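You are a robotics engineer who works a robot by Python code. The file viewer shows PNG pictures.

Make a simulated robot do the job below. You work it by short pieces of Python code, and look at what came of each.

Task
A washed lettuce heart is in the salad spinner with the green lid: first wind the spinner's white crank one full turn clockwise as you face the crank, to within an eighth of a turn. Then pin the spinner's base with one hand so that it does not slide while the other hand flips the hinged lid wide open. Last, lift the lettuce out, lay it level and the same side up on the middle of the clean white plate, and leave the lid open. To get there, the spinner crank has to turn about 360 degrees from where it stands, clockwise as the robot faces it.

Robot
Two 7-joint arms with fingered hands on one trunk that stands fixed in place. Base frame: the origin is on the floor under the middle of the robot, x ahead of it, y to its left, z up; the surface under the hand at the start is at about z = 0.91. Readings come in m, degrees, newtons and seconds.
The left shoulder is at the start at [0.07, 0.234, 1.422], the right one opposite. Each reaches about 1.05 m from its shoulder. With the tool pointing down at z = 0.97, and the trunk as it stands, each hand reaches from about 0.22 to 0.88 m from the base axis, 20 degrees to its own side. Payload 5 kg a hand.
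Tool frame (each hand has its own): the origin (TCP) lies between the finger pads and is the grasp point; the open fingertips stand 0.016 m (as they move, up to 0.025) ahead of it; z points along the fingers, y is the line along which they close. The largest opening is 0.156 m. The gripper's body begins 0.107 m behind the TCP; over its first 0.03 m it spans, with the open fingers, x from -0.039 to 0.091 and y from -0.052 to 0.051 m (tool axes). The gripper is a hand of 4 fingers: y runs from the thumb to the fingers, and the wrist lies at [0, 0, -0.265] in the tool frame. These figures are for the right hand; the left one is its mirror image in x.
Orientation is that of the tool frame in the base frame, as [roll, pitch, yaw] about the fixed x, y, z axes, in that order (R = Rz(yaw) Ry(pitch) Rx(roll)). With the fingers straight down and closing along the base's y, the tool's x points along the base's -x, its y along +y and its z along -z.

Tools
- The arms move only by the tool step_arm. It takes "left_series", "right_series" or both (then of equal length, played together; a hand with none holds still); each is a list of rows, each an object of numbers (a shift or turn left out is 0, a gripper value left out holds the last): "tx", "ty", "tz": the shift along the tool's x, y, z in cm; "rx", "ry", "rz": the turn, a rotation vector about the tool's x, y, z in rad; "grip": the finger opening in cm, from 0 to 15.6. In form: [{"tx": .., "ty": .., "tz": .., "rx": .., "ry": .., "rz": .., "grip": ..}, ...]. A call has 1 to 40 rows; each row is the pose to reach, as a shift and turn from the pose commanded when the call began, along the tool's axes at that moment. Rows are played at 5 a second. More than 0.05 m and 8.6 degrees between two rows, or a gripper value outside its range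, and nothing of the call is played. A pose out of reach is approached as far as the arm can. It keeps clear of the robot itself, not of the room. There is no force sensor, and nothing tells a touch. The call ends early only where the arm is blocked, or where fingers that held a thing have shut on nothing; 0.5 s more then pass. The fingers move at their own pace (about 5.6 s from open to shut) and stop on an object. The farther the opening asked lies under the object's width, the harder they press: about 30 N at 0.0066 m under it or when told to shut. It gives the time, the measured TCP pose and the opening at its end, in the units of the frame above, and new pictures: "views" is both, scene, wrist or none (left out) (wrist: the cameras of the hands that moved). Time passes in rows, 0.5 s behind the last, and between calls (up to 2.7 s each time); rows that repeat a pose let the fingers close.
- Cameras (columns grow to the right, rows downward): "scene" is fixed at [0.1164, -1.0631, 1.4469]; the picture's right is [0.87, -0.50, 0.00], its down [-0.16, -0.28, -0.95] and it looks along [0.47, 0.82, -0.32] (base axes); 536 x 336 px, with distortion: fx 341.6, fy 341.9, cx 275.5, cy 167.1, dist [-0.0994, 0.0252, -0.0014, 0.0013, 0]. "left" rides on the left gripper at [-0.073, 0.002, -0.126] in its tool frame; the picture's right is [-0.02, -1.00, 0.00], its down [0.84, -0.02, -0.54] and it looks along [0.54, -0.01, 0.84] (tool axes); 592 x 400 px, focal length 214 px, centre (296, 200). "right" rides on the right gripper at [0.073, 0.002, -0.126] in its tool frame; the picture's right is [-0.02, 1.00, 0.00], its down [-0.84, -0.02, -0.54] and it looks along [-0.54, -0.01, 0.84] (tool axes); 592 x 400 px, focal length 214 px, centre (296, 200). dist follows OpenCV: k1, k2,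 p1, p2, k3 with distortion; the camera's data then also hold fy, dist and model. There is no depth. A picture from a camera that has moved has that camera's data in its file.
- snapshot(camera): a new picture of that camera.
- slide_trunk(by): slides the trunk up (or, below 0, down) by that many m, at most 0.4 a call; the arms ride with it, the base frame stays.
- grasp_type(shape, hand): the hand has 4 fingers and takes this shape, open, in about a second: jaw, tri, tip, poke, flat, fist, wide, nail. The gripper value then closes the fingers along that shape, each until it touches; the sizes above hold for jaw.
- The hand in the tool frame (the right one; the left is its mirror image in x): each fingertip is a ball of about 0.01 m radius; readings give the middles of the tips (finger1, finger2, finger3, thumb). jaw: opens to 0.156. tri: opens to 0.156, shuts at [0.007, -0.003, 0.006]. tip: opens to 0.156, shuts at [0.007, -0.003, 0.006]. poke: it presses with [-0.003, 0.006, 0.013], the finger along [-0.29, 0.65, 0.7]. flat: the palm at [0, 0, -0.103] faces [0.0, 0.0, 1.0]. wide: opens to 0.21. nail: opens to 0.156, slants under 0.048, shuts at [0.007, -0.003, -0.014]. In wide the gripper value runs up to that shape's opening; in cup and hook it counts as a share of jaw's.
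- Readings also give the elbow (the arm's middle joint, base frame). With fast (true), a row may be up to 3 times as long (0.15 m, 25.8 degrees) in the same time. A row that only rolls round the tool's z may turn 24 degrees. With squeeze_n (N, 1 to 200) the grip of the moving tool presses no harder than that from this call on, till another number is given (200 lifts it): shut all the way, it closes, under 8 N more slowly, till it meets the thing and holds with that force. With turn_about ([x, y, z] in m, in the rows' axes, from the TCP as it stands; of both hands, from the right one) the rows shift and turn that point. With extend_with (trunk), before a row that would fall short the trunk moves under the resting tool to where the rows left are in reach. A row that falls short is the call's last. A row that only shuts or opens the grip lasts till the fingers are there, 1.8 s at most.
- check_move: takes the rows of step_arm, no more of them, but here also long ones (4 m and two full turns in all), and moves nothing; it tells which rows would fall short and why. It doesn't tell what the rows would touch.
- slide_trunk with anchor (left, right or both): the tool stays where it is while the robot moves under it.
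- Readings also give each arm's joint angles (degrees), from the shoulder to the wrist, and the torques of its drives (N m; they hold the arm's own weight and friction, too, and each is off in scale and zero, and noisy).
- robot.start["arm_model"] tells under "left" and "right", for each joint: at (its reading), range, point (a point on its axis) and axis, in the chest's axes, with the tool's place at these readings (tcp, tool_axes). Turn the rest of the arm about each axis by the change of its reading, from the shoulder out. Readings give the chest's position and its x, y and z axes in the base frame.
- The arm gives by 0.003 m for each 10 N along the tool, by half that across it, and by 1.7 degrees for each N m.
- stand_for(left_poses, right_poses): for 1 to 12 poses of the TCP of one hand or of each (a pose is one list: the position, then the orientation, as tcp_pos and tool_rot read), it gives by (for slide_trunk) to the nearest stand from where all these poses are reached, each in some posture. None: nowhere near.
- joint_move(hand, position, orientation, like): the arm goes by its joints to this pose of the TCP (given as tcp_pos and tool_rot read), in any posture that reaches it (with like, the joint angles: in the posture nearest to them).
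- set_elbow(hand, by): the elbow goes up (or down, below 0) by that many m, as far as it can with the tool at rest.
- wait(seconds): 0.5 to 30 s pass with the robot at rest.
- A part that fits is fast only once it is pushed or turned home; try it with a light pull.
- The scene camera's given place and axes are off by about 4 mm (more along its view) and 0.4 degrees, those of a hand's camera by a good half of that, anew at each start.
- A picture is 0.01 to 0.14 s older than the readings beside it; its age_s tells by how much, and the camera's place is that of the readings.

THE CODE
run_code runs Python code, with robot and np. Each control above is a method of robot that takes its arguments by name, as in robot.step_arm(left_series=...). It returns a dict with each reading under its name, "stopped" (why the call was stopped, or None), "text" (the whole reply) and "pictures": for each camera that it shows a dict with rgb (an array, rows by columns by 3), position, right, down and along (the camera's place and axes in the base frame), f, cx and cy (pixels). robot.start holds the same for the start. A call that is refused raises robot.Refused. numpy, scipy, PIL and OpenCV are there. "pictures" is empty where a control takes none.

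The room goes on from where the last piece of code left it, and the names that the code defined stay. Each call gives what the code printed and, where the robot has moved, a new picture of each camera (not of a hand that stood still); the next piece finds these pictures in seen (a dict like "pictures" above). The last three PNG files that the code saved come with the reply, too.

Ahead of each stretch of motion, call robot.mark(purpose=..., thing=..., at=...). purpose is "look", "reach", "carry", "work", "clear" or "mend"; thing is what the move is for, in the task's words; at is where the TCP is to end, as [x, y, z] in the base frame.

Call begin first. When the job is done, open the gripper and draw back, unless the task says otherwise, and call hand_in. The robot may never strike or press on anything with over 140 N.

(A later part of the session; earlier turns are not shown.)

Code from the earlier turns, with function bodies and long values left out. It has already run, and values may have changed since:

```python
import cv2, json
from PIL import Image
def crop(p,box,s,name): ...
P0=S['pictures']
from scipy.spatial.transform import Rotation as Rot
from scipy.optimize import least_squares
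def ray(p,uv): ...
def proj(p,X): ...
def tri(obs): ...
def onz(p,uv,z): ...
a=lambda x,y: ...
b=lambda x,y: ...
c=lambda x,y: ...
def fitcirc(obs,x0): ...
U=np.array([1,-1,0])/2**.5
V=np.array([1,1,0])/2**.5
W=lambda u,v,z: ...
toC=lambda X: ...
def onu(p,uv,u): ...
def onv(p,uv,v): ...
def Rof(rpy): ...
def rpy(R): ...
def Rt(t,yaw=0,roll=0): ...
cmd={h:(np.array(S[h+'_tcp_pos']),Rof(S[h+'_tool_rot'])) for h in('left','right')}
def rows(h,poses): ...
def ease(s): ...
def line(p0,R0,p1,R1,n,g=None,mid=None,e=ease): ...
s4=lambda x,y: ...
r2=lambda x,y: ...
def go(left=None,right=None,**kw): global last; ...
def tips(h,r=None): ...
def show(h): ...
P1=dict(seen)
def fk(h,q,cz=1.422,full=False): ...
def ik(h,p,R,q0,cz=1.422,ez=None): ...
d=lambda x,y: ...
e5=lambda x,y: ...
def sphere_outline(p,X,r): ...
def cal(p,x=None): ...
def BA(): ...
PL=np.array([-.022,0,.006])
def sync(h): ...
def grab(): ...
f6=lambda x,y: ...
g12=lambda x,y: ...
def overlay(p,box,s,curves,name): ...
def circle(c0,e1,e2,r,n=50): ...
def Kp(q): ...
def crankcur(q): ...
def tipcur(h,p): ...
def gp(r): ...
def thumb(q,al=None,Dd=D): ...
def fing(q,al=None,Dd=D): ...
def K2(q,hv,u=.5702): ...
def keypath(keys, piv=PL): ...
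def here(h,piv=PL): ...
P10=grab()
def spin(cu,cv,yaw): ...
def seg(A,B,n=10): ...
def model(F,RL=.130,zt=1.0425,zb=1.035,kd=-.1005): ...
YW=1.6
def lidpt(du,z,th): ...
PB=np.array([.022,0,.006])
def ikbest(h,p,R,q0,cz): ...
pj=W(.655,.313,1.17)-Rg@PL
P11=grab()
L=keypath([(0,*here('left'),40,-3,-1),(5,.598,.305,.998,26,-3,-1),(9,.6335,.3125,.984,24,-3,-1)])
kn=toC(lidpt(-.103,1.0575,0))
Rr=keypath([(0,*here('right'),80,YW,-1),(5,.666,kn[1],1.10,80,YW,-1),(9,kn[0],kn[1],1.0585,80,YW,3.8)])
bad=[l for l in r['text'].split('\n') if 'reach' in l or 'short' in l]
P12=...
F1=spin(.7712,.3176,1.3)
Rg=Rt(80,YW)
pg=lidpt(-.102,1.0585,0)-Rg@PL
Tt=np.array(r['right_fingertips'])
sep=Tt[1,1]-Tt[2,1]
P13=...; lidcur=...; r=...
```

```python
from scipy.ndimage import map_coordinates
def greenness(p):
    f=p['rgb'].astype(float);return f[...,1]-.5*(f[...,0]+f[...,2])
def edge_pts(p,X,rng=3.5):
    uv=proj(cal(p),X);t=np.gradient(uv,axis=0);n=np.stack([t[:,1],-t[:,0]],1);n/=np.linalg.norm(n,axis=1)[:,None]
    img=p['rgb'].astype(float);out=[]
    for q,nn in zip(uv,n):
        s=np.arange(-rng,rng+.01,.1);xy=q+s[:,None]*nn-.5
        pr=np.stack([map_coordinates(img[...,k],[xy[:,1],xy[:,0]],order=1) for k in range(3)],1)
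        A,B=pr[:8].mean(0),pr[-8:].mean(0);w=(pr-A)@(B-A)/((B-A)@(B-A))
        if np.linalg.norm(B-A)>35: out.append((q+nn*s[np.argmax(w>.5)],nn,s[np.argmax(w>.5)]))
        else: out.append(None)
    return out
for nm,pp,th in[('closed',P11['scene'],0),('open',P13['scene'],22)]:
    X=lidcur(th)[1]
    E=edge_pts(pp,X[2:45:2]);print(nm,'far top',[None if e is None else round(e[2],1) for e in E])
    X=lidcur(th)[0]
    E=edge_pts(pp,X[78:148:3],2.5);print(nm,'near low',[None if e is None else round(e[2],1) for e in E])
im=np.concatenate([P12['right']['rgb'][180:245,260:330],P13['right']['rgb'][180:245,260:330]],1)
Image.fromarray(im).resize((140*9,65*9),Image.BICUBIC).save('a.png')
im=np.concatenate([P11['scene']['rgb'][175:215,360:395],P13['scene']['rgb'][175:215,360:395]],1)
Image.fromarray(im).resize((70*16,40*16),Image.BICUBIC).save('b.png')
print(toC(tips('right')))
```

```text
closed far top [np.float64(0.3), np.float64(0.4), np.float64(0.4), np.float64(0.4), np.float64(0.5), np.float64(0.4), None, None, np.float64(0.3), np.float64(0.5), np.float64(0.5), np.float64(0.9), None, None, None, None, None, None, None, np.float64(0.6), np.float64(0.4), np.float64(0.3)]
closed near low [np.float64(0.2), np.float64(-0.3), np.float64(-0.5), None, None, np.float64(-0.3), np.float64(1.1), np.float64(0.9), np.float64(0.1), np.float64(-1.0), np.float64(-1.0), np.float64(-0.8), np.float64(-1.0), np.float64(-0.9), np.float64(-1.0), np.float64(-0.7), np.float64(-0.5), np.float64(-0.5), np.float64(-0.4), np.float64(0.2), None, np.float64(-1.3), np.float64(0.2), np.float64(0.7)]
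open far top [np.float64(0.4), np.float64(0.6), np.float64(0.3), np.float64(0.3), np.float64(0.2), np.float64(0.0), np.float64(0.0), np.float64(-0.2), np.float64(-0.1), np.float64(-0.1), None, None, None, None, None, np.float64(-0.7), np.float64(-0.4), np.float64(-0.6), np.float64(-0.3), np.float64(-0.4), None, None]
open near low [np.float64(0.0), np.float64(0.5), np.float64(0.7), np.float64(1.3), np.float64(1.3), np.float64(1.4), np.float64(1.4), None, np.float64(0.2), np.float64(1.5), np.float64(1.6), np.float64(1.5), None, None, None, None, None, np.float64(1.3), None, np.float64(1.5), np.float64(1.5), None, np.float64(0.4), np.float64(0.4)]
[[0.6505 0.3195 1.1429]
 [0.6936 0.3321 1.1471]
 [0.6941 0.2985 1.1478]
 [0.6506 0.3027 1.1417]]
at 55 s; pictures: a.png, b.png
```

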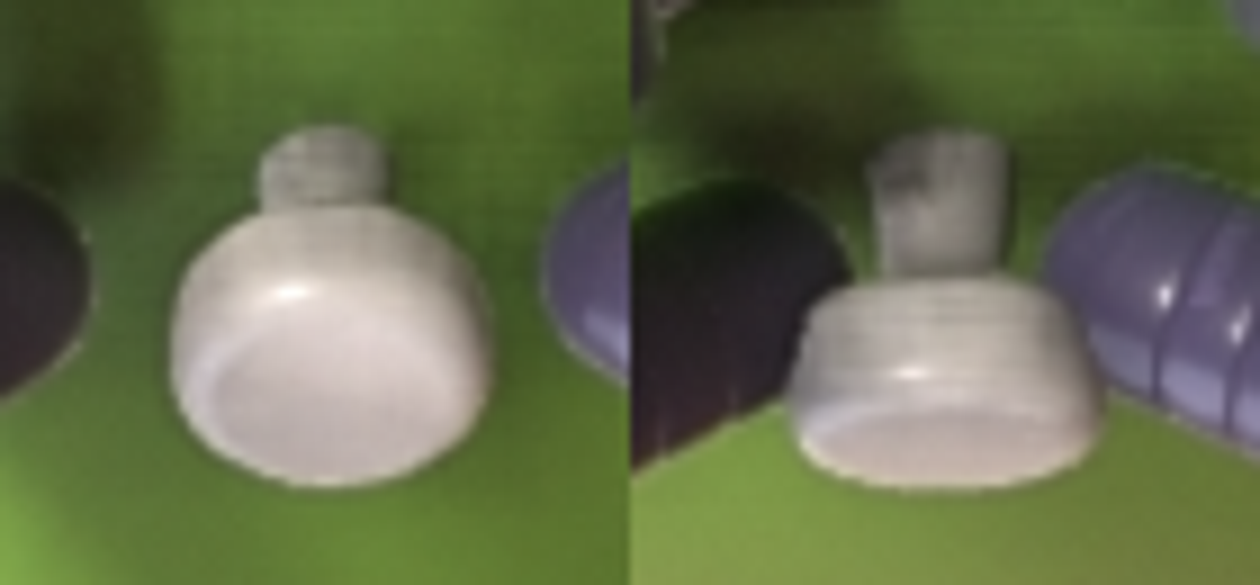

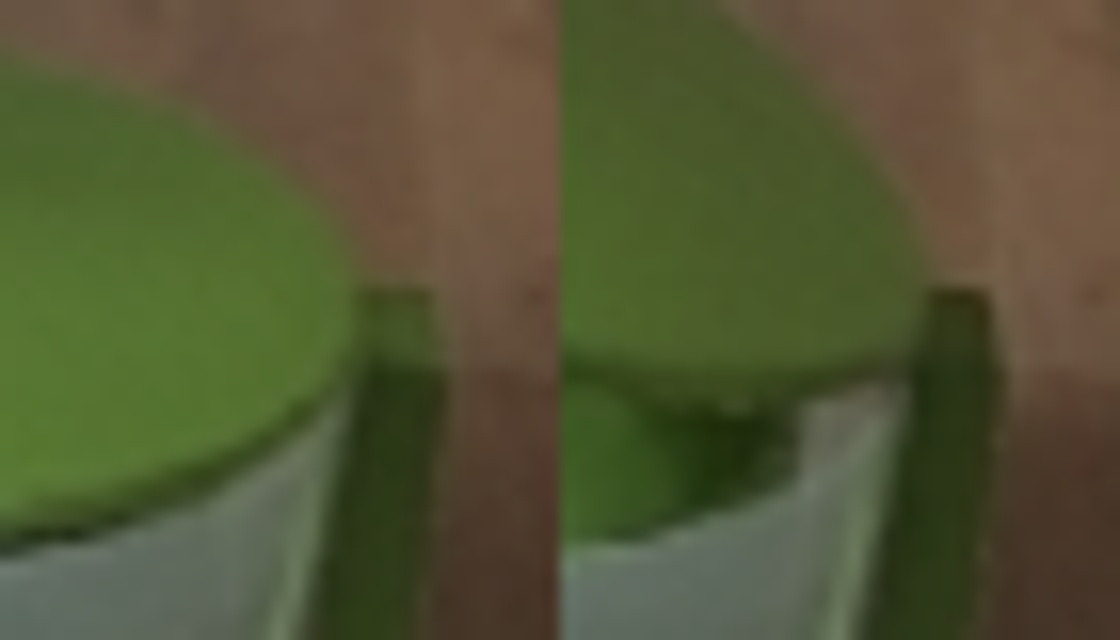

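```python
PA=np.array([-.022,0,.0036]);AX=F1(0,1,0)-F1(0,0,0);HP=F1(.1345,0,1.034)
def swing(X,dth): return HP+Rot.from_rotvec(AX*np.radians(dth)).apply(X-HP)
A0=cmd['right'][0]+cmd['right'][1]@PA
ps=[]
for dth in[3,7.5,12,16.5,21,25.5,30,34,37.5,39.5]:
    R=Rt(80-4*dth/39.5,YW);ps.append((swing(A0,dth)-R@PA,R,None))
print(toC(swing(A0,39.5)))
r=go(right=ps,views='both');P14=gp(r);show('left')
HU,HH=.1345,1.034
overlay(P14['scene'],(280,80,430,225),7,lidcur(62),'a.png');overlay(P14['right'],(200,90,400,290),5,lidcur(62),'b.png')
```

```text
[0.8148 0.3186 1.256 ]
right t 59.6 uvz [0.792  0.317  1.2539] err [-0.0005 -0.001  -0.0002] rot err [-0.1  0.3  0. ] w 0.0194
 tips [[0.0212, 0.0057, 0.001], [-0.0229, 0.013, 0.0029], [-0.0217, -0.014, 0.0037], [0.0217, -0.0111, 0.0021]]
 q [100.4, 44.6, -95.4, 80.4, 83.4, -90.4, -11.4] tau [29.89, -1.0, 15.24, -1.94, -2.09, 0.31, -0.05] elbow [ 0.5622 -0.0825  1.469 ]
left t 59.6 uvz [0.6209 0.3137 0.9658] err [ 0.0018  0.0005 -0.0005] rot err [-0.34 -0.4   0.2 ] w 0.0477
 tips [[-0.0222, 0.0337, 0.0049], [0.022, 0.0315, 0.0051], [0.0221, -0.0315, 0.0054], [-0.0218, -0.0294, 0.0045]]
 q [27.9, 16.1, -54.9, 81.0, -147.2, 20.0, -91.5] tau [21.34, -8.1, 7.31, 14.54, 1.52, -3.09, 0.39] elbow [-0.0392  0.3923  1.1266]
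at 60 s; pictures: scene, right, a.png, b.png
```

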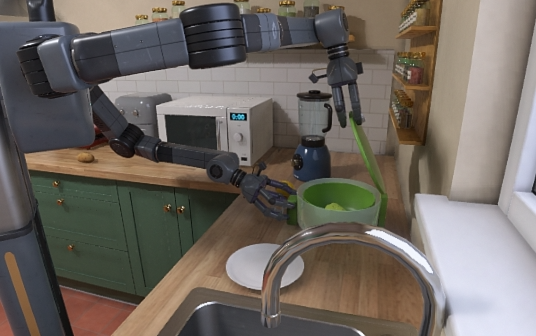

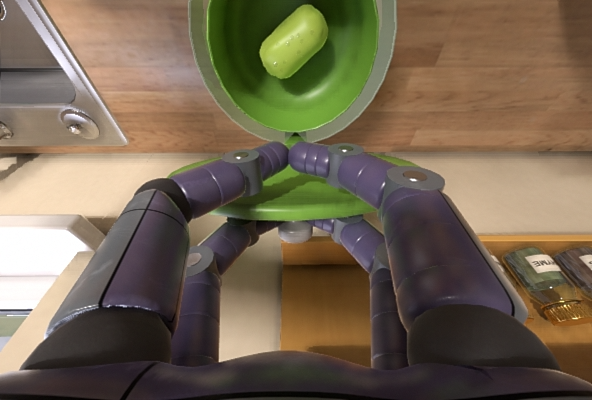

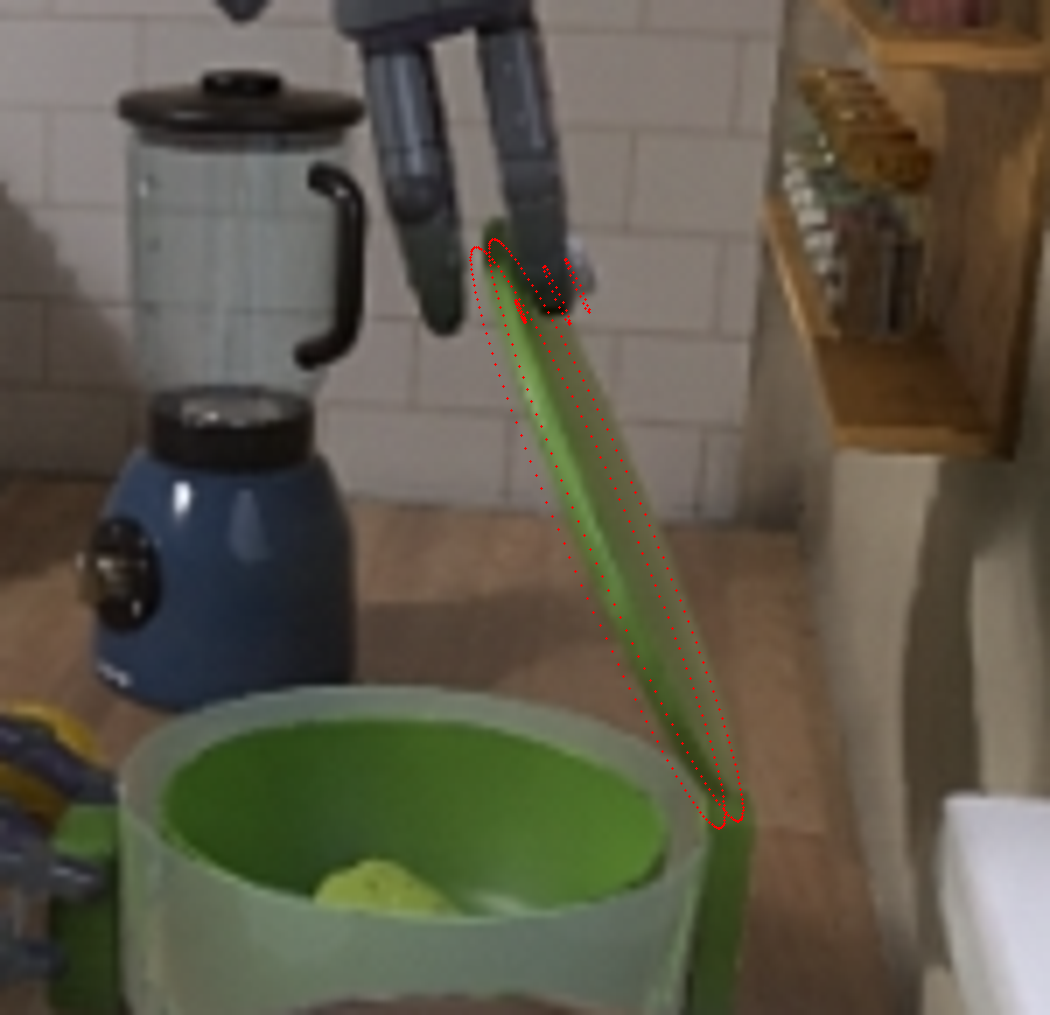

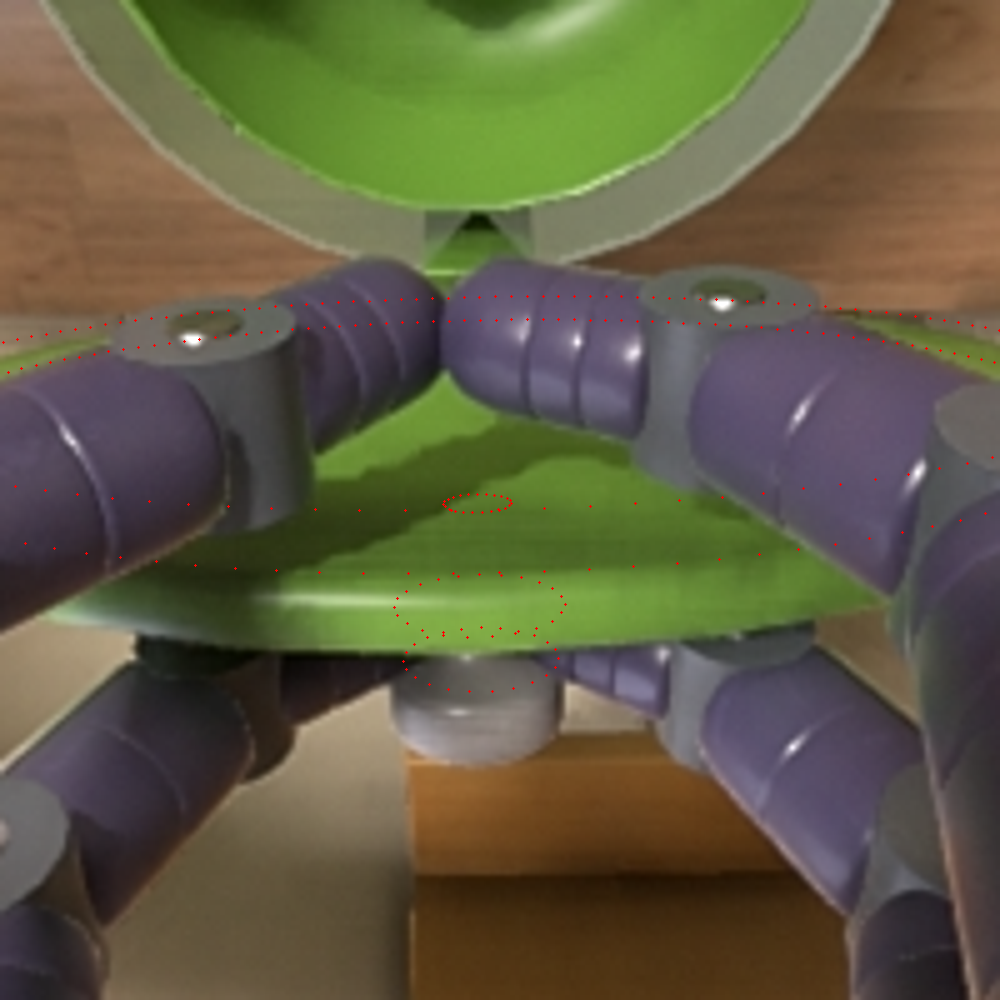

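```python
HU,HH=.138,1.0395
def inlid(X,th):
    o=lidpt(0,1.0345,th);e1=(lidpt(.1,1.0345,th)-o)/.1;e3=(lidpt(0,1.1345,th)-o)/.1
    return np.array([(X-o)@e1,(X-o)@AX,(X-o)@e3]).T
overlay(P14['scene'],(280,80,430,225),7,lidcur(62.5),'a.png');overlay(P14['right'],(150,100,440,290),4,lidcur(62.5),'b.png')
print(inlid(tips('right'),62.5))
X,res=tri([(cal(P14['scene']),(280+833/7,80+430/7)),(cal(P14['right']),(200+406/5,90+762/5))]);print('shelf top corner',toC(X),res)
print('2nd shelf low corner',toC(onv(cal(P14['scene']),(280+882/7,80+66/7),X@V)))
```

```text
[[-0.1104  0.0045 -0.0208]
 [-0.0981  0.012   0.0215]
 [-0.0975 -0.015   0.0203]
 [-0.1094 -0.0123 -0.0215]]
shelf top corner [0.9295 0.3003 1.2093] [array([ 0.2, -0.2]), array([-0.1, -0.5])]
2nd shelf low corner [0.9325 0.3003 1.3517]
at 60 s; pictures: a.png, b.png
```

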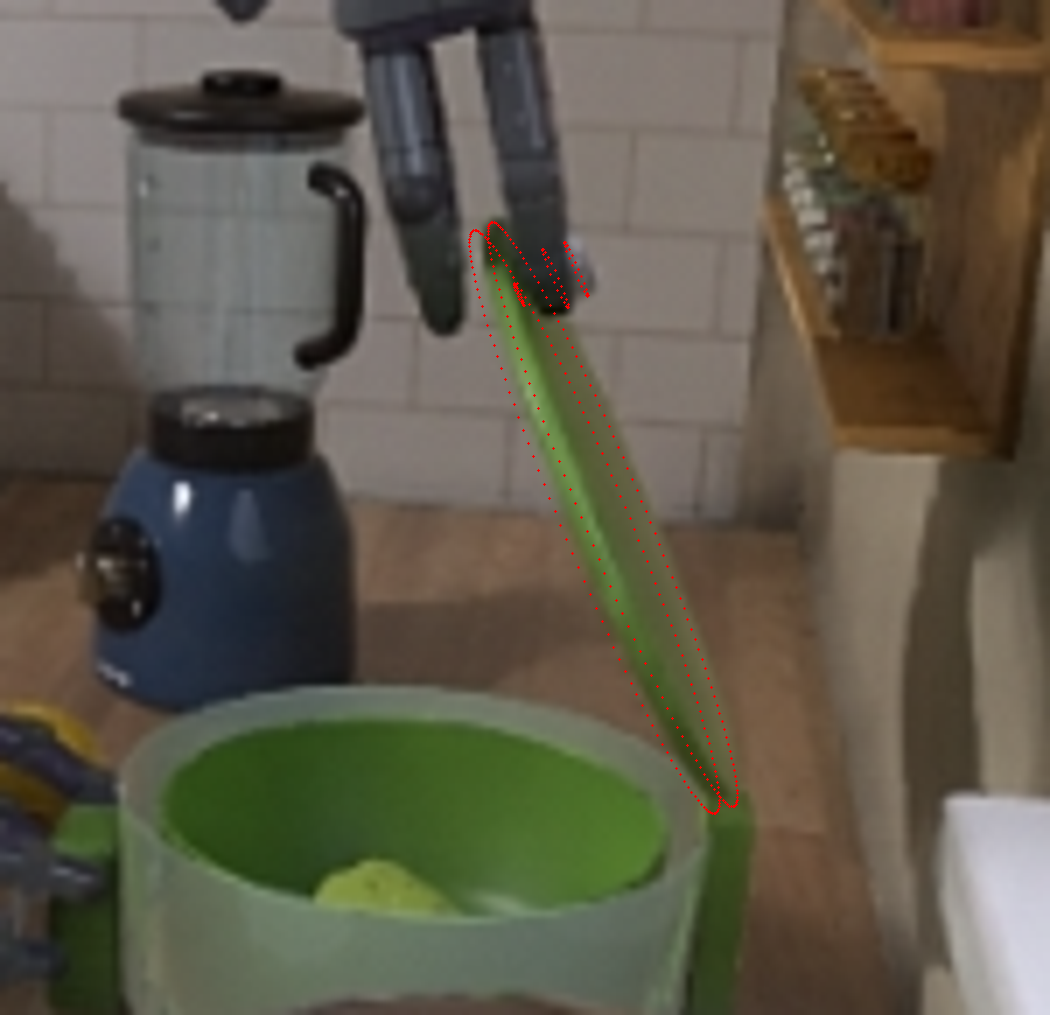

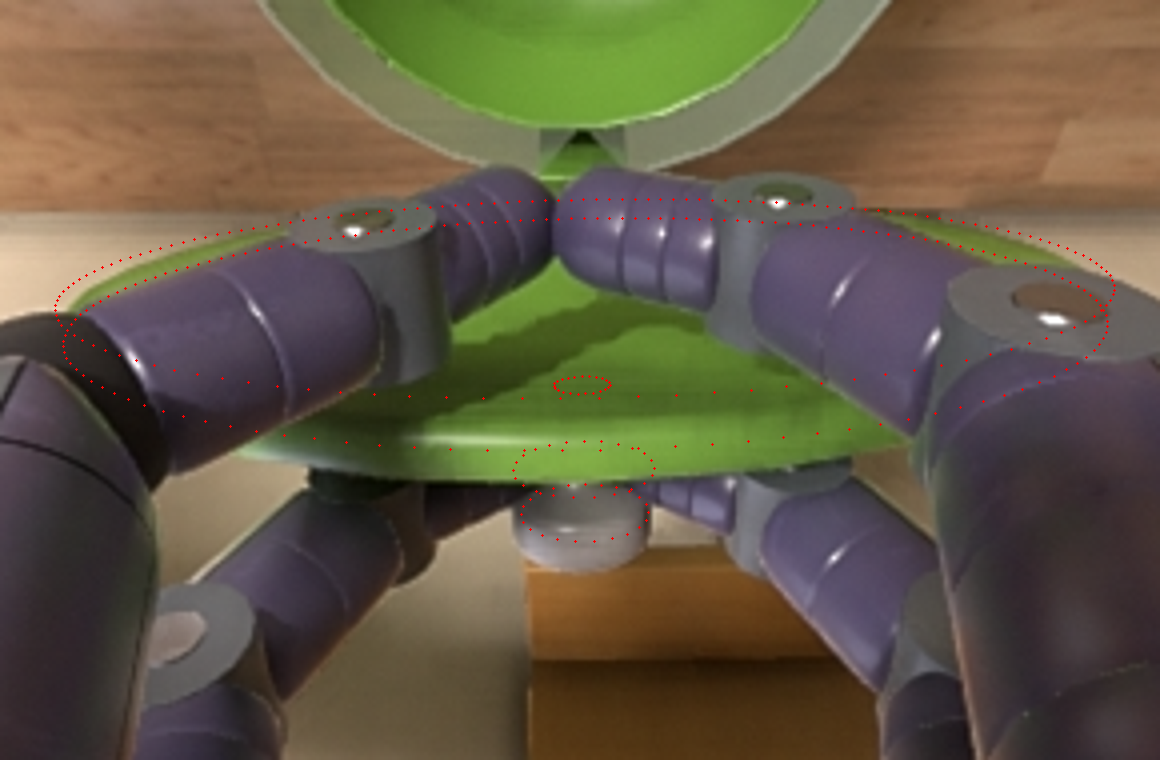

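```python
HU,HH=.1385,1.038
def push(th,t,du=-.109,yw=0):
    R=Rt(t,YW+yw);return (lidpt(du,1.026,th)-R@PB,R,None)
print(inlid(cmd['right'][0]+cmd['right'][1]@PB,59.5))
ps=[(*cmd['right'],3.4)]+[push(th,t) for th,t in[(61.5,75),(64.5,71),(68,65),(71.5,58),(75,51),(78.5,44),(82,37.5),(85,32),(88,27),(90,24),(91,23)]]
ck=robot.check_move(right_series=rows('right',ps))['text'];print(ck)
if ck.startswith('every'):
    r=go(right=ps,views='both');P15=gp(r);show('left')
    overlay(P15['scene'],(300,70,440,215),7,lidcur(91),'a.png')
```

```text
[-0.1077 -0.0002 -0.0105]
every row is in reach
right fingertips at the last pose, as now bent (base frame): [[0.865, -0.404, 1.288], [0.884, -0.412, 1.327], [0.865, -0.431, 1.327], [0.854, -0.417, 1.287]]
right t 65.2 uvz [0.9051 0.3205 1.3068] err [ 0.     -0.0002 -0.0015] rot err [-0.02  0.2   0.12] w 0.0353
 tips [[0.0224, 0.0272, 0.0057], [-0.022, 0.0268, 0.0059], [-0.0219, -0.0265, 0.0056], [0.0216, -0.0255, 0.0068]]
 q [101.1, 48.0, -113.8, 90.4, 28.5, -77.9, 11.9] tau [29.2, -1.19, 15.76, -2.95, -2.12, -0.33, -0.06] elbow [ 0.5646 -0.1051  1.4552]
left t 65.2 uvz [0.6209 0.3137 0.9658] err [ 0.0018  0.0005 -0.0005] rot err [-0.24 -0.4   0.2 ] w 0.0477
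 tips [[-0.0222, 0.0337, 0.0049], [0.022, 0.0315, 0.0051], [0.0221, -0.0315, 0.0054], [-0.0218, -0.0294, 0.0045]]
 q [28.0, 16.1, -54.9, 81.1, -147.2, 20.1, -91.5] tau [20.53, -6.58, 6.0, 14.78, 1.5, -3.01, 0.38] elbow [-0.0429  0.3895  1.1264]
at 65 s; pictures: scene, right, a.png
```

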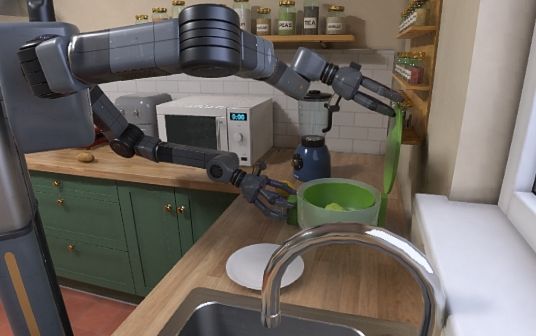

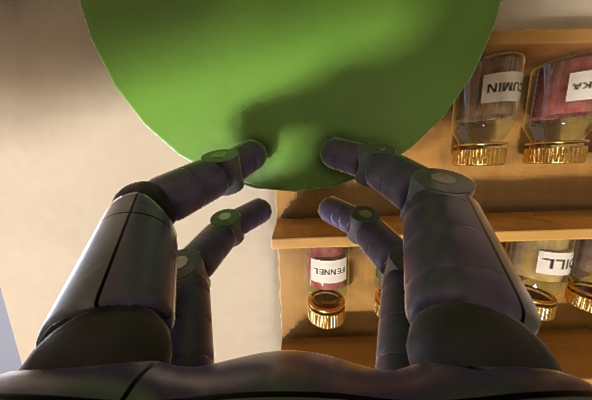

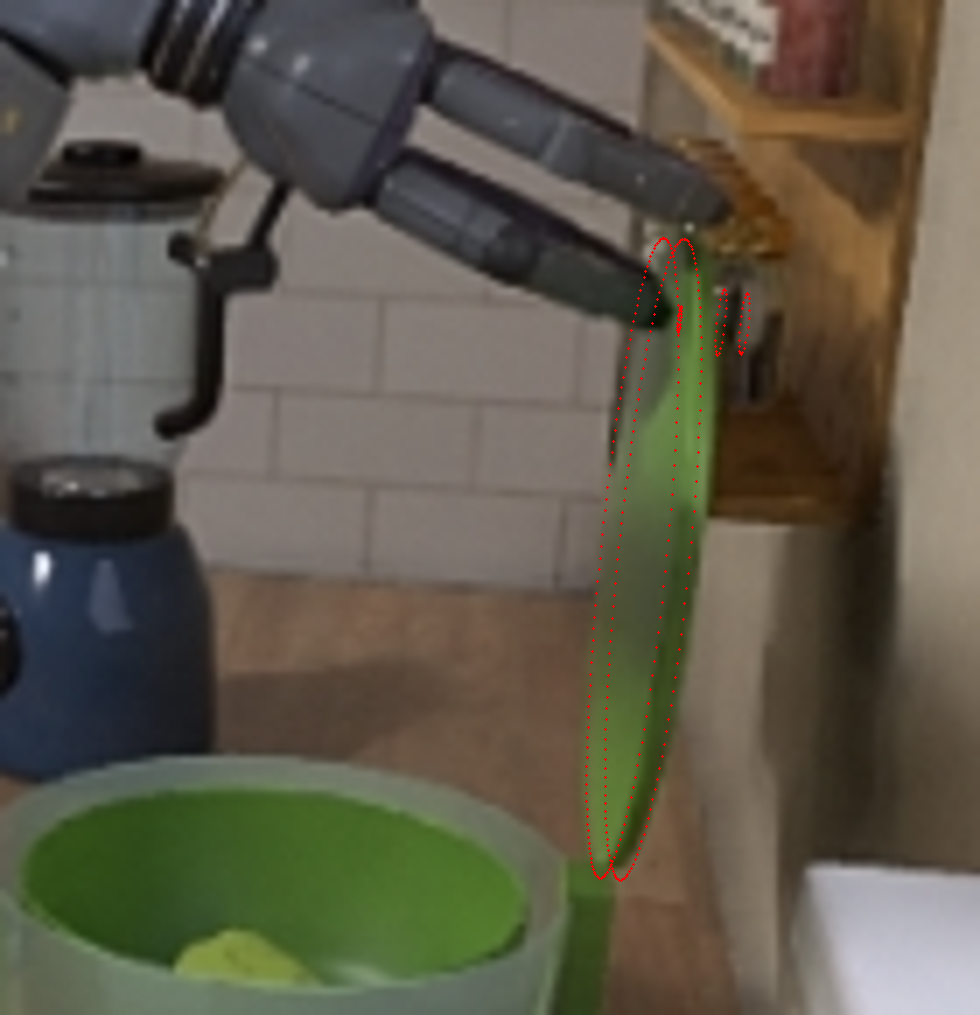

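```python
r=go(right=[push(92.5,22),push(94,21)],views='both');P16=gp(r);show('left')
overlay(P16['scene'],(350,70,440,215),7,lidcur(95),'a.png')
im=np.concatenate([P15['scene']['rgb'][80:215,365:430],P16['scene']['rgb'][80:215,365:430]],1)
Image.fromarray(im).resize((130*8,135*8),Image.BICUBIC).save('b.png')
```

```text
right t 66.1 uvz [0.9153 0.3217 1.3081] err [-0.002   0.0008 -0.0003] rot err [-0.29  0.3  -0.04] w 0.0348
 tips [[0.0212, 0.0266, 0.0058], [-0.022, 0.0268, 0.0059], [-0.0219, -0.0265, 0.0056], [0.0216, -0.0255, 0.0068]]
 q [100.5, 47.5, -114.2, 88.4, 26.4, -76.4, 12.4] tau [30.17, -0.34, 15.52, -4.83, -2.31, -0.49, -0.02] elbow [ 0.5648 -0.1043  1.458 ]
left t 66.1 uvz [0.6209 0.3139 0.9662] err [ 0.0018  0.0006 -0.0001] rot err [-0.24 -0.4   0.2 ] w 0.0476
 tips [[-0.0222, 0.0337, 0.0049], [0.022, 0.0315, 0.0051], [0.0221, -0.0315, 0.0054], [-0.0218, -0.0294, 0.0045]]
 q [28.1, 16.1, -54.9, 81.0, -147.1, 20.1, -91.6] tau [19.3, -7.45, 6.5, 14.94, 1.32, -2.87, 0.31] elbow [-0.0408  0.3919  1.1278]
at 66 s; pictures: scene, right, a.png, b.png
```

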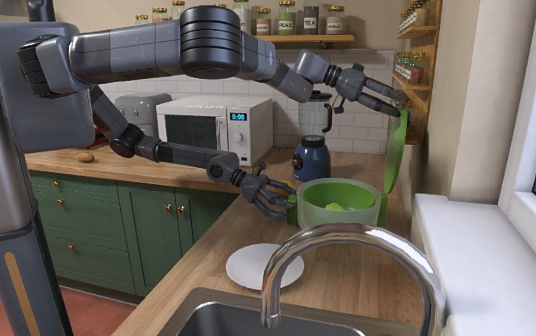

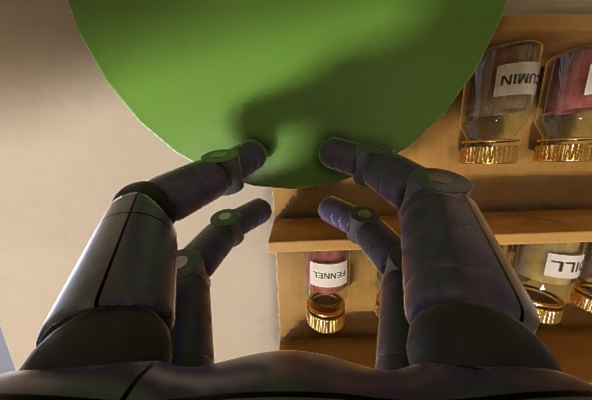

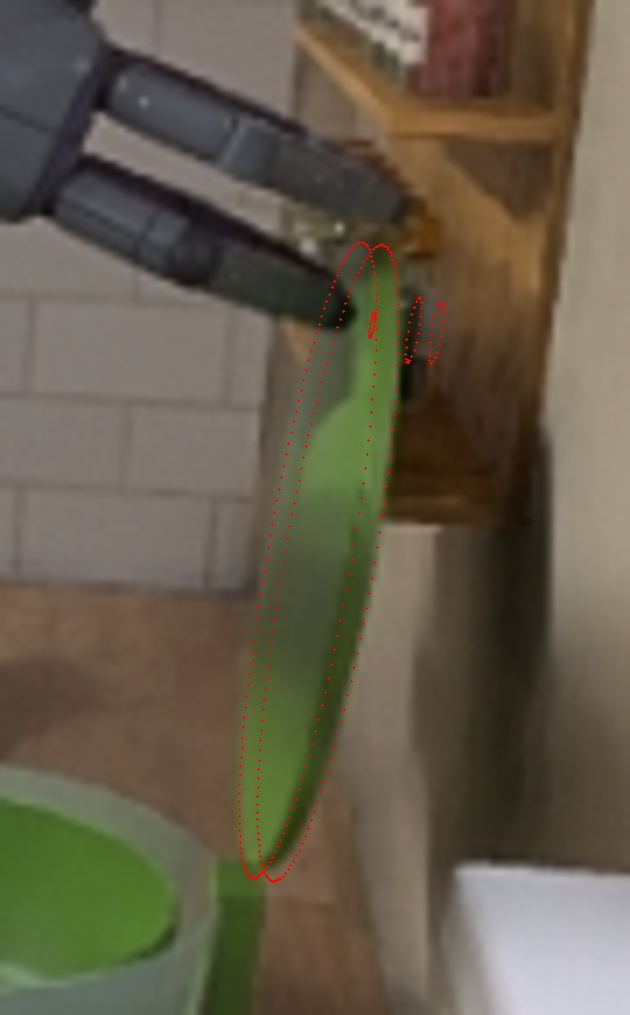

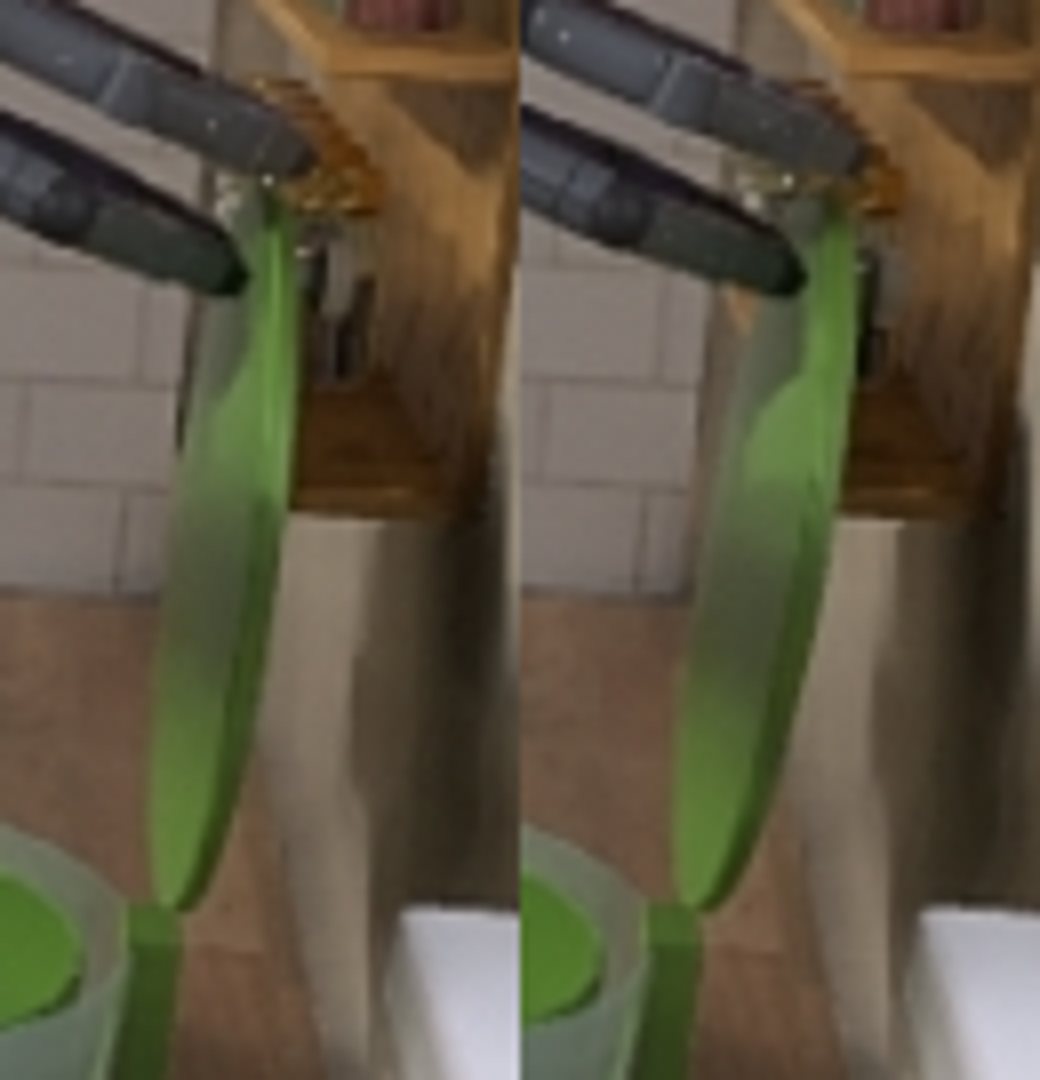

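```python
r=go(right=[push(95.3,21)],views='both');P17=gp(r);show('left')
im=np.concatenate([P16['scene']['rgb'][80:225,365:430],P17['scene']['rgb'][80:225,365:430]],1)
Image.fromarray(im).resize((130*8,145*8),Image.BICUBIC).save('b.png')
def shift(A,B,box):
    g=lambda p:cv2.cvtColor(p['rgb'][box[1]:box[3],box[0]:box[2]],cv2.COLOR_RGB2GRAY).astype(np.float32)
    M=np.eye(2,3,dtype=np.float32);_,M=cv2.findTransformECC(g(A),g(B),M,cv2.MOTION_TRANSLATION);return M[:,2]
def lidx(p,row):
    f=p['rgb'][row-3:row+4,385:420].astype(float).mean(0);g=f[:,1]-f[:,0];lv=(g.max()+g[-6:].mean())/2
    i=np.where(g>lv)[0][-1];return 385+i+(g[i]-lv)/(g[i]-g[i+1])
print([[round(lidx(P['scene'],row),2) for row in(122,135)] for P in(P15,P16,P17)])
print('post shift',shift(P16['scene'],P17['scene'],(372,200,396,222)))
```

```text
right t 66.8 uvz [0.9173 0.3217 1.3086] err [-0.0055  0.0006  0.0004] rot err [-0.18  0.6  -0.11] w 0.0353
 tips [[0.0212, 0.0266, 0.0058], [-0.022, 0.0268, 0.0059], [-0.0219, -0.0265, 0.0056], [0.0216, -0.0255, 0.0068]]
 q [100.3, 47.3, -114.1, 87.8, 26.8, -76.1, 12.0] tau [32.63, 2.27, 16.01, -7.14, -2.87, -0.51, -0.13] elbow [ 0.5645 -0.1015  1.4539]
left t 66.8 uvz [0.6202 0.3135 0.9685] err [0.0011 0.0002 0.0022] rot err [-0.13 -0.3   0.12] w 0.0477
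 tips [[-0.0222, 0.0337, 0.0049], [0.022, 0.0315, 0.0051], [0.0221, -0.0315, 0.0054], [-0.0218, -0.0294, 0.0045]]
 q [28.1, 16.1, -55.0, 81.1, -146.9, 20.3, -91.6] tau [20.16, -6.85, 6.6, 13.97, 1.33, -2.54, 0.45] elbow [-0.0408  0.3919  1.1278]
[[np.float64(401.76), np.float64(401.14)], [np.float64(407.15), np.float64(405.14)], [np.float64(407.33), np.float64(405.23)]]
post shift [-0.3057  0.4841]
at 67 s; pictures: scene, b.png
```

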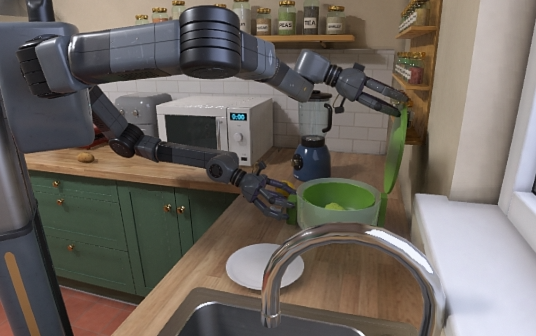

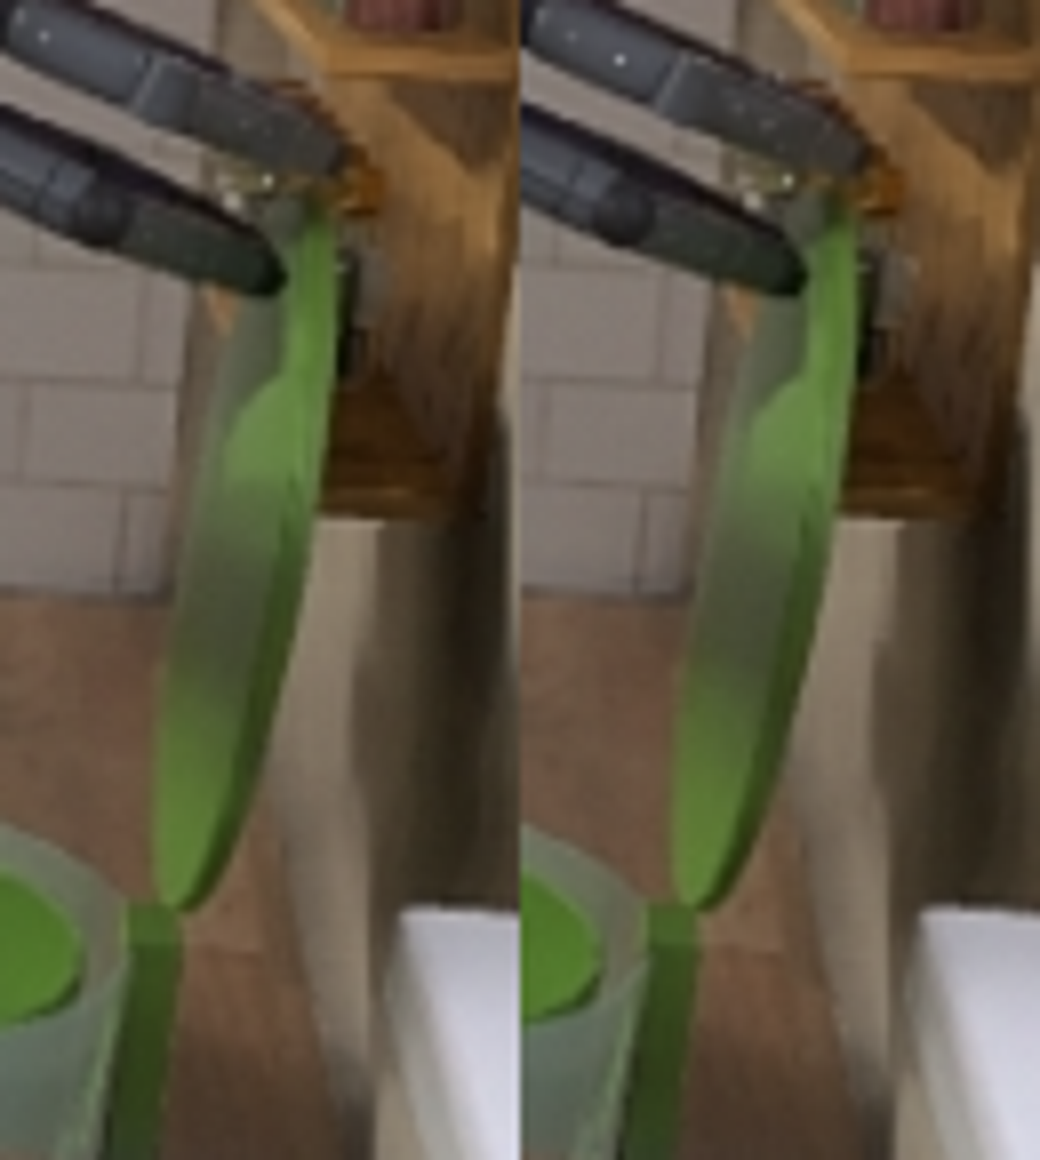

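```python
crop(P14['right'],(180,0,410,150),5,'a.png')
crop(P17['scene'],(285,170,395,230),10,'b.png')
def mask_contour(p,seed,fn):
    m=fn(p['rgb'].astype(int)).astype(np.uint8);m=cv2.morphologyEx(m,cv2.MORPH_OPEN,np.ones((3,3),np.uint8))
    n,lab=cv2.connectedComponents(m);mm=(lab==lab[seed[1],seed[0]]).astype(np.uint8)
    return max(cv2.findContours(mm,cv2.RETR_EXTERNAL,cv2.CHAIN_APPROX_NONE)[0],key=len)[:,0]+.5
obs=[]
Xp=circle(np.array([.4612,-.4078,.930]),U,V,.0995,60)
for pp in(P0['right'],P1['left'],P10['right'],P11['right'],P10['left'],P0['scene']):
    H_,W_=pp['rgb'].shape[:2]
    for e in edge_pts(pp,Xp,6):
        if e is not None and 8<e[0][0]<W_-8 and 8<e[0][1]<H_-8: obs.append((cal(pp),e[0]))
def f(x): return [np.hypot(*(onz(p,uv,x[2])[:2]-x[:2]))-x[3] for p,uv in obs]
s=least_squares(f,[.4612,-.4078,.93,.1],loss='cauchy',f_scale=.001);PLATE=s.x;print(PLATE,toC(PLATE[:3]),np.median(np.abs(s.fun)),len(obs))
overlay(P12['left'],(450,100,592,320),5,[circle(PLATE[:3],U,V,PLATE[3],120)],'c.png')
```

```text
code30:11: RuntimeWarning: invalid value encountered in divide
  A,B=pr[:8].mean(0),pr[-8:].mean(0);w=(pr-A)@(B-A)/((B-A)@(B-A))
[ 0.4615 -0.4093  0.9306  0.0997] [0.6157 0.0369 0.9306] 0.0007065769653877077 296
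at 67 s; pictures: a.png, b.png, c.png
```

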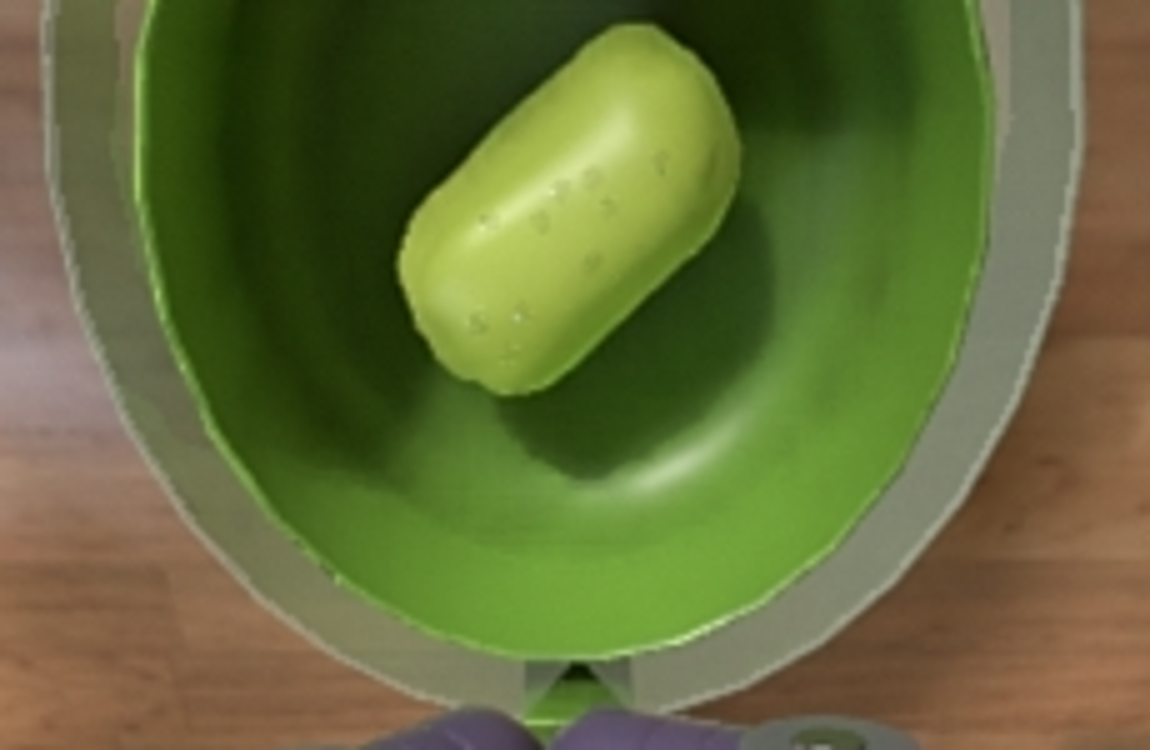

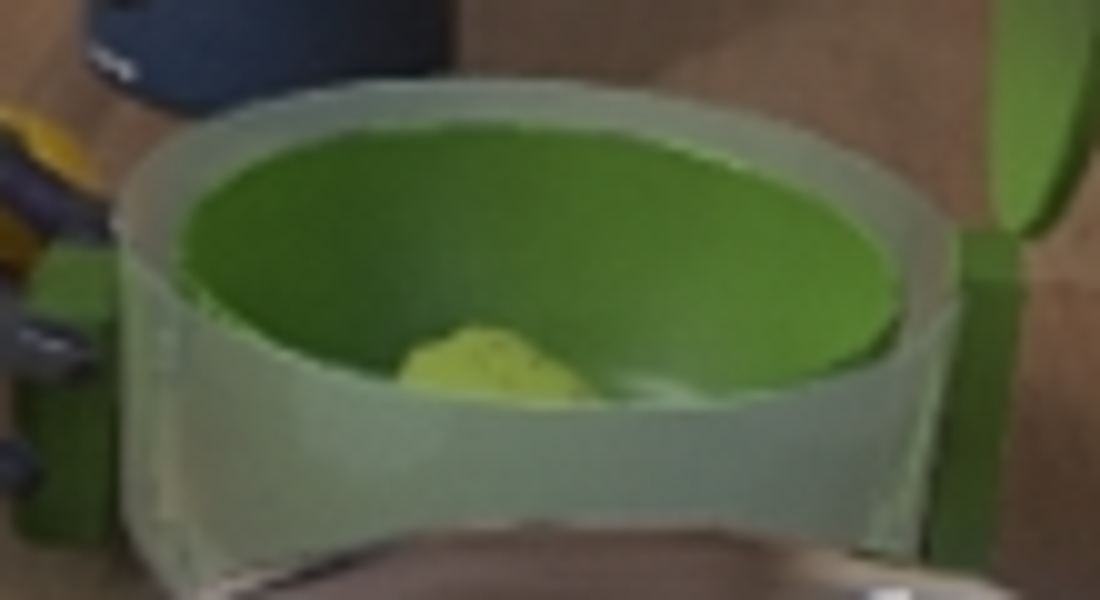

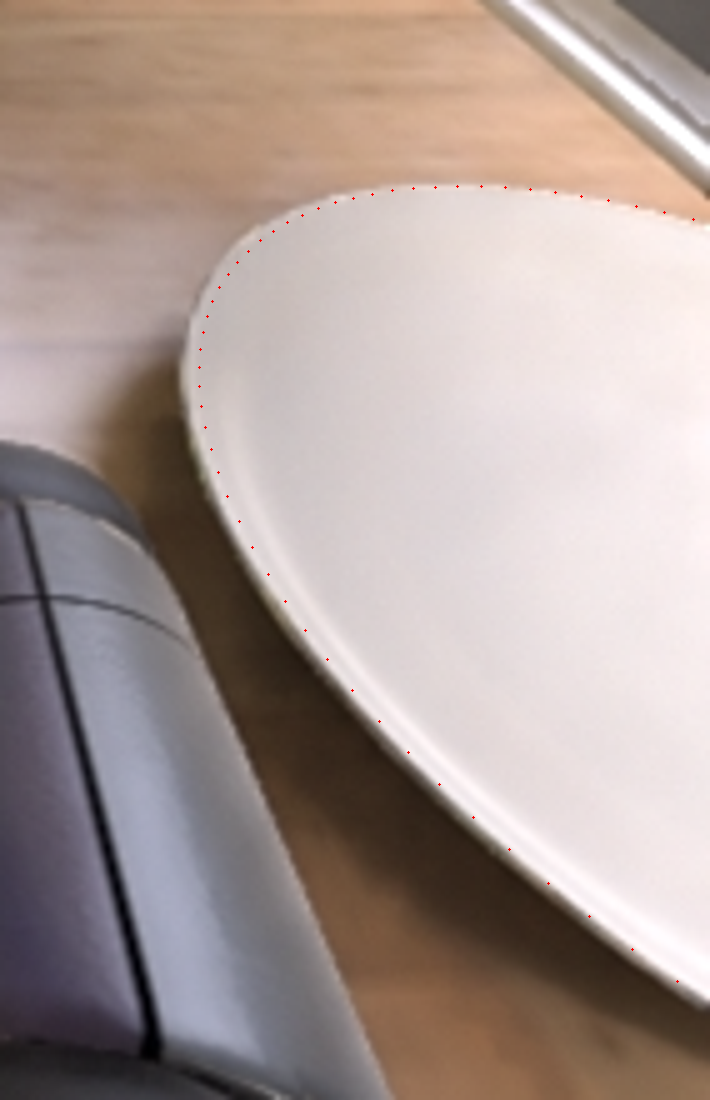

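```python
SIL=[(cal(P14['right']),(180+x/5,y/5)) for x,y in[(640,23),(605,30),(560,75),(500,125),(450,178),(413,215),(398,268),(415,325),(450,372),(505,394),(550,385),(600,338),(660,283),(710,243),(735,195),(740,150),(715,85),(680,45)]]
SIL+=[(cal(P17['scene']),(285+x/10,170+y/10)) for x,y in[(400,378),(420,348),(470,325),(510,332),(550,362),(585,388)]]
SIL+=[(cal(P13['right']),(200+x/5,90+y/5)) for x,y in[(430,265),(480,232),(530,210),(570,212),(615,240)]]
def fitlet(SIL,x0):
    def f(x):
        R=Rot.from_euler('z',x[3]).as_matrix();r=[]
        for p,uv in SIL:
            o,dd=ray(p,uv);s=(x[:3]-o)@dd+np.linspace(-.07,.07,141);Q=np.abs((o+s[:,None]*dd-x[:3])@R/x[4:7])
            g=((Q[:,1]**x[8]+Q[:,2]**x[8])**(x[7]/x[8])+Q[:,0]**x[7])**(1/x[7]);r.append((g.min()-1)*30)
        return r+[(x[6]-x[5]*.9)*150,(x[8]-2.3)*2,(x[7]-3)*.5]
    s=least_squares(f,x0,x_scale=[.01]*3+[.1]+[.01]*3+[1,1]);x=s.x
    print('c',toC(x[:3]),'yaw',np.degrees(x[3]),'half',x[4:7],x[7:],'rms',np.std(s.fun));return x
LET=fitlet(SIL,np.r_[W(.77,.317,.96),np.radians(90),.055,.03,.027,3,2.3])
for z in(1.01,1.02,1.03):
    print(z,[np.round(np.linalg.norm((onz(cal(P14['right']),(180+x/5,y/5),z)-F1(0,0,z))),4) for x,y in[(145,180),(985,180),(570,655)]],[np.round(np.linalg.norm((onz(cal(P17['scene']),(285+x/10,170+y/10),z)-F1(0,0,z))),4) for x,y in[(182,250),(500,123),(900,300)]])
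```

```text
c [0.7712 0.316  0.9473] yaw 81.25252545279479 half [0.0548 0.0317 0.0364] [3.6671 1.756 ] rms 0.7144466983017953
1.01 [np.float64(0.1134), np.float64(0.1115), np.float64(0.1131)] [np.float64(0.1115), np.float64(0.1399), np.float64(0.1126)]
1.02 [np.float64(0.1106), np.float64(0.1087), np.float64(0.1076)] [np.float64(0.1098), np.float64(0.1142), np.float64(0.1101)]
1.03 [np.float64(0.1079), np.float64(0.1061), np.float64(0.1021)] [np.float64(0.1129), np.float64(0.0885), np.float64(0.1125)]
at 67 s; pictures: none, as the robot has not moved
```

```python
O=np.zeros(3);lc=toC(LET[:3])
robot.mark(purpose='reach',thing='lettuce heart',at=W(lc[0],lc[1],.955).tolist())
Rr=keypath([(0,*here('right',O),21,YW,-1),(3,.885,.32,1.305,25,0,8.4),(9,.805,.318,1.235,55,-20,8.4),(16,.773,lc[1],1.095,86,-50,8.4),(19,lc[0],lc[1],1.06,90,-54,8.4)],O)
h0=here('left')
L=keypath([(0,*h0,24,-3,-1),(3,*h0,24,-3,-1),(7,*h0,24,-3,9.6),(11,h0[0]-.003,.305,h0[2]+.001,24,-3,9.6),(14,.595,.303,1.002,26,-3,9.6),(17,.53,.304,1.045,33,-3,9.6),(19,.49,.31,1.07,38,-3,9.6)])
ck=robot.check_move(left_series=rows('left',L),right_series=rows('right',Rr))['text'];print(ck)
if ck.startswith('every'):
    r=go(left=L,right=Rr,views='both');P18=gp(r)
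    print([l for l in r['text'].split('\n') if 'reach' in l or 'short' in l])
    crop(P18['right'],(170,50,420,260),5,'a.png');crop(P18['scene'],(255,90,425,235),6,'b.png')
```

```text
every row is in reach
left fingertips at the last pose, as now bent (base frame): [[0.589, -0.106, 1.072], [0.571, -0.087, 1.037], [0.523, -0.129, 1.037], [0.542, -0.148, 1.072]]
right fingertips at the last pose, as now bent (base frame): [[0.798, -0.304, 1.054], [0.792, -0.348, 1.054], [0.739, -0.339, 1.054], [0.746, -0.296, 1.054]]
left t 71.8 uvz [0.4721 0.3121 1.0564] err [0.0003 0.0012 0.    ] rot err [-0.28 -0.2   0.24] w 0.0945
 tips [[-0.0223, 0.0571, 0.007], [0.0219, 0.0568, 0.0073], [0.0225, -0.0586, 0.0058], [-0.0213, -0.0571, 0.0059]]
 q [20.5, 32.5, -44.9, 116.4, -146.6, 52.8, -84.0] tau [14.6, -0.95, 6.42, 9.33, 0.54, -1.4, 0.37] elbow [-0.1397  0.426   1.1415]
right t 71.8 uvz [0.7715 0.3174 1.0609] err [0.0004 0.0014 0.0009] rot err [ 0.2  0.2 -0. ] w 0.0843
 tips [[0.0222, 0.0518, 0.0064], [-0.0228, 0.0515, 0.0057], [-0.0217, -0.0515, 0.0057], [0.0212, -0.0517, 0.0055]]
 q [80.8, 40.8, -88.5, 69.8, 85.2, -83.4, 38.2] tau [31.75, 1.99, 14.38, 0.21, -1.38, -0.14, -0.03] elbow [ 0.5621 -0.0602  1.3803]
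[]
at 72 s; pictures: scene, right, left, a.png, b.png
```

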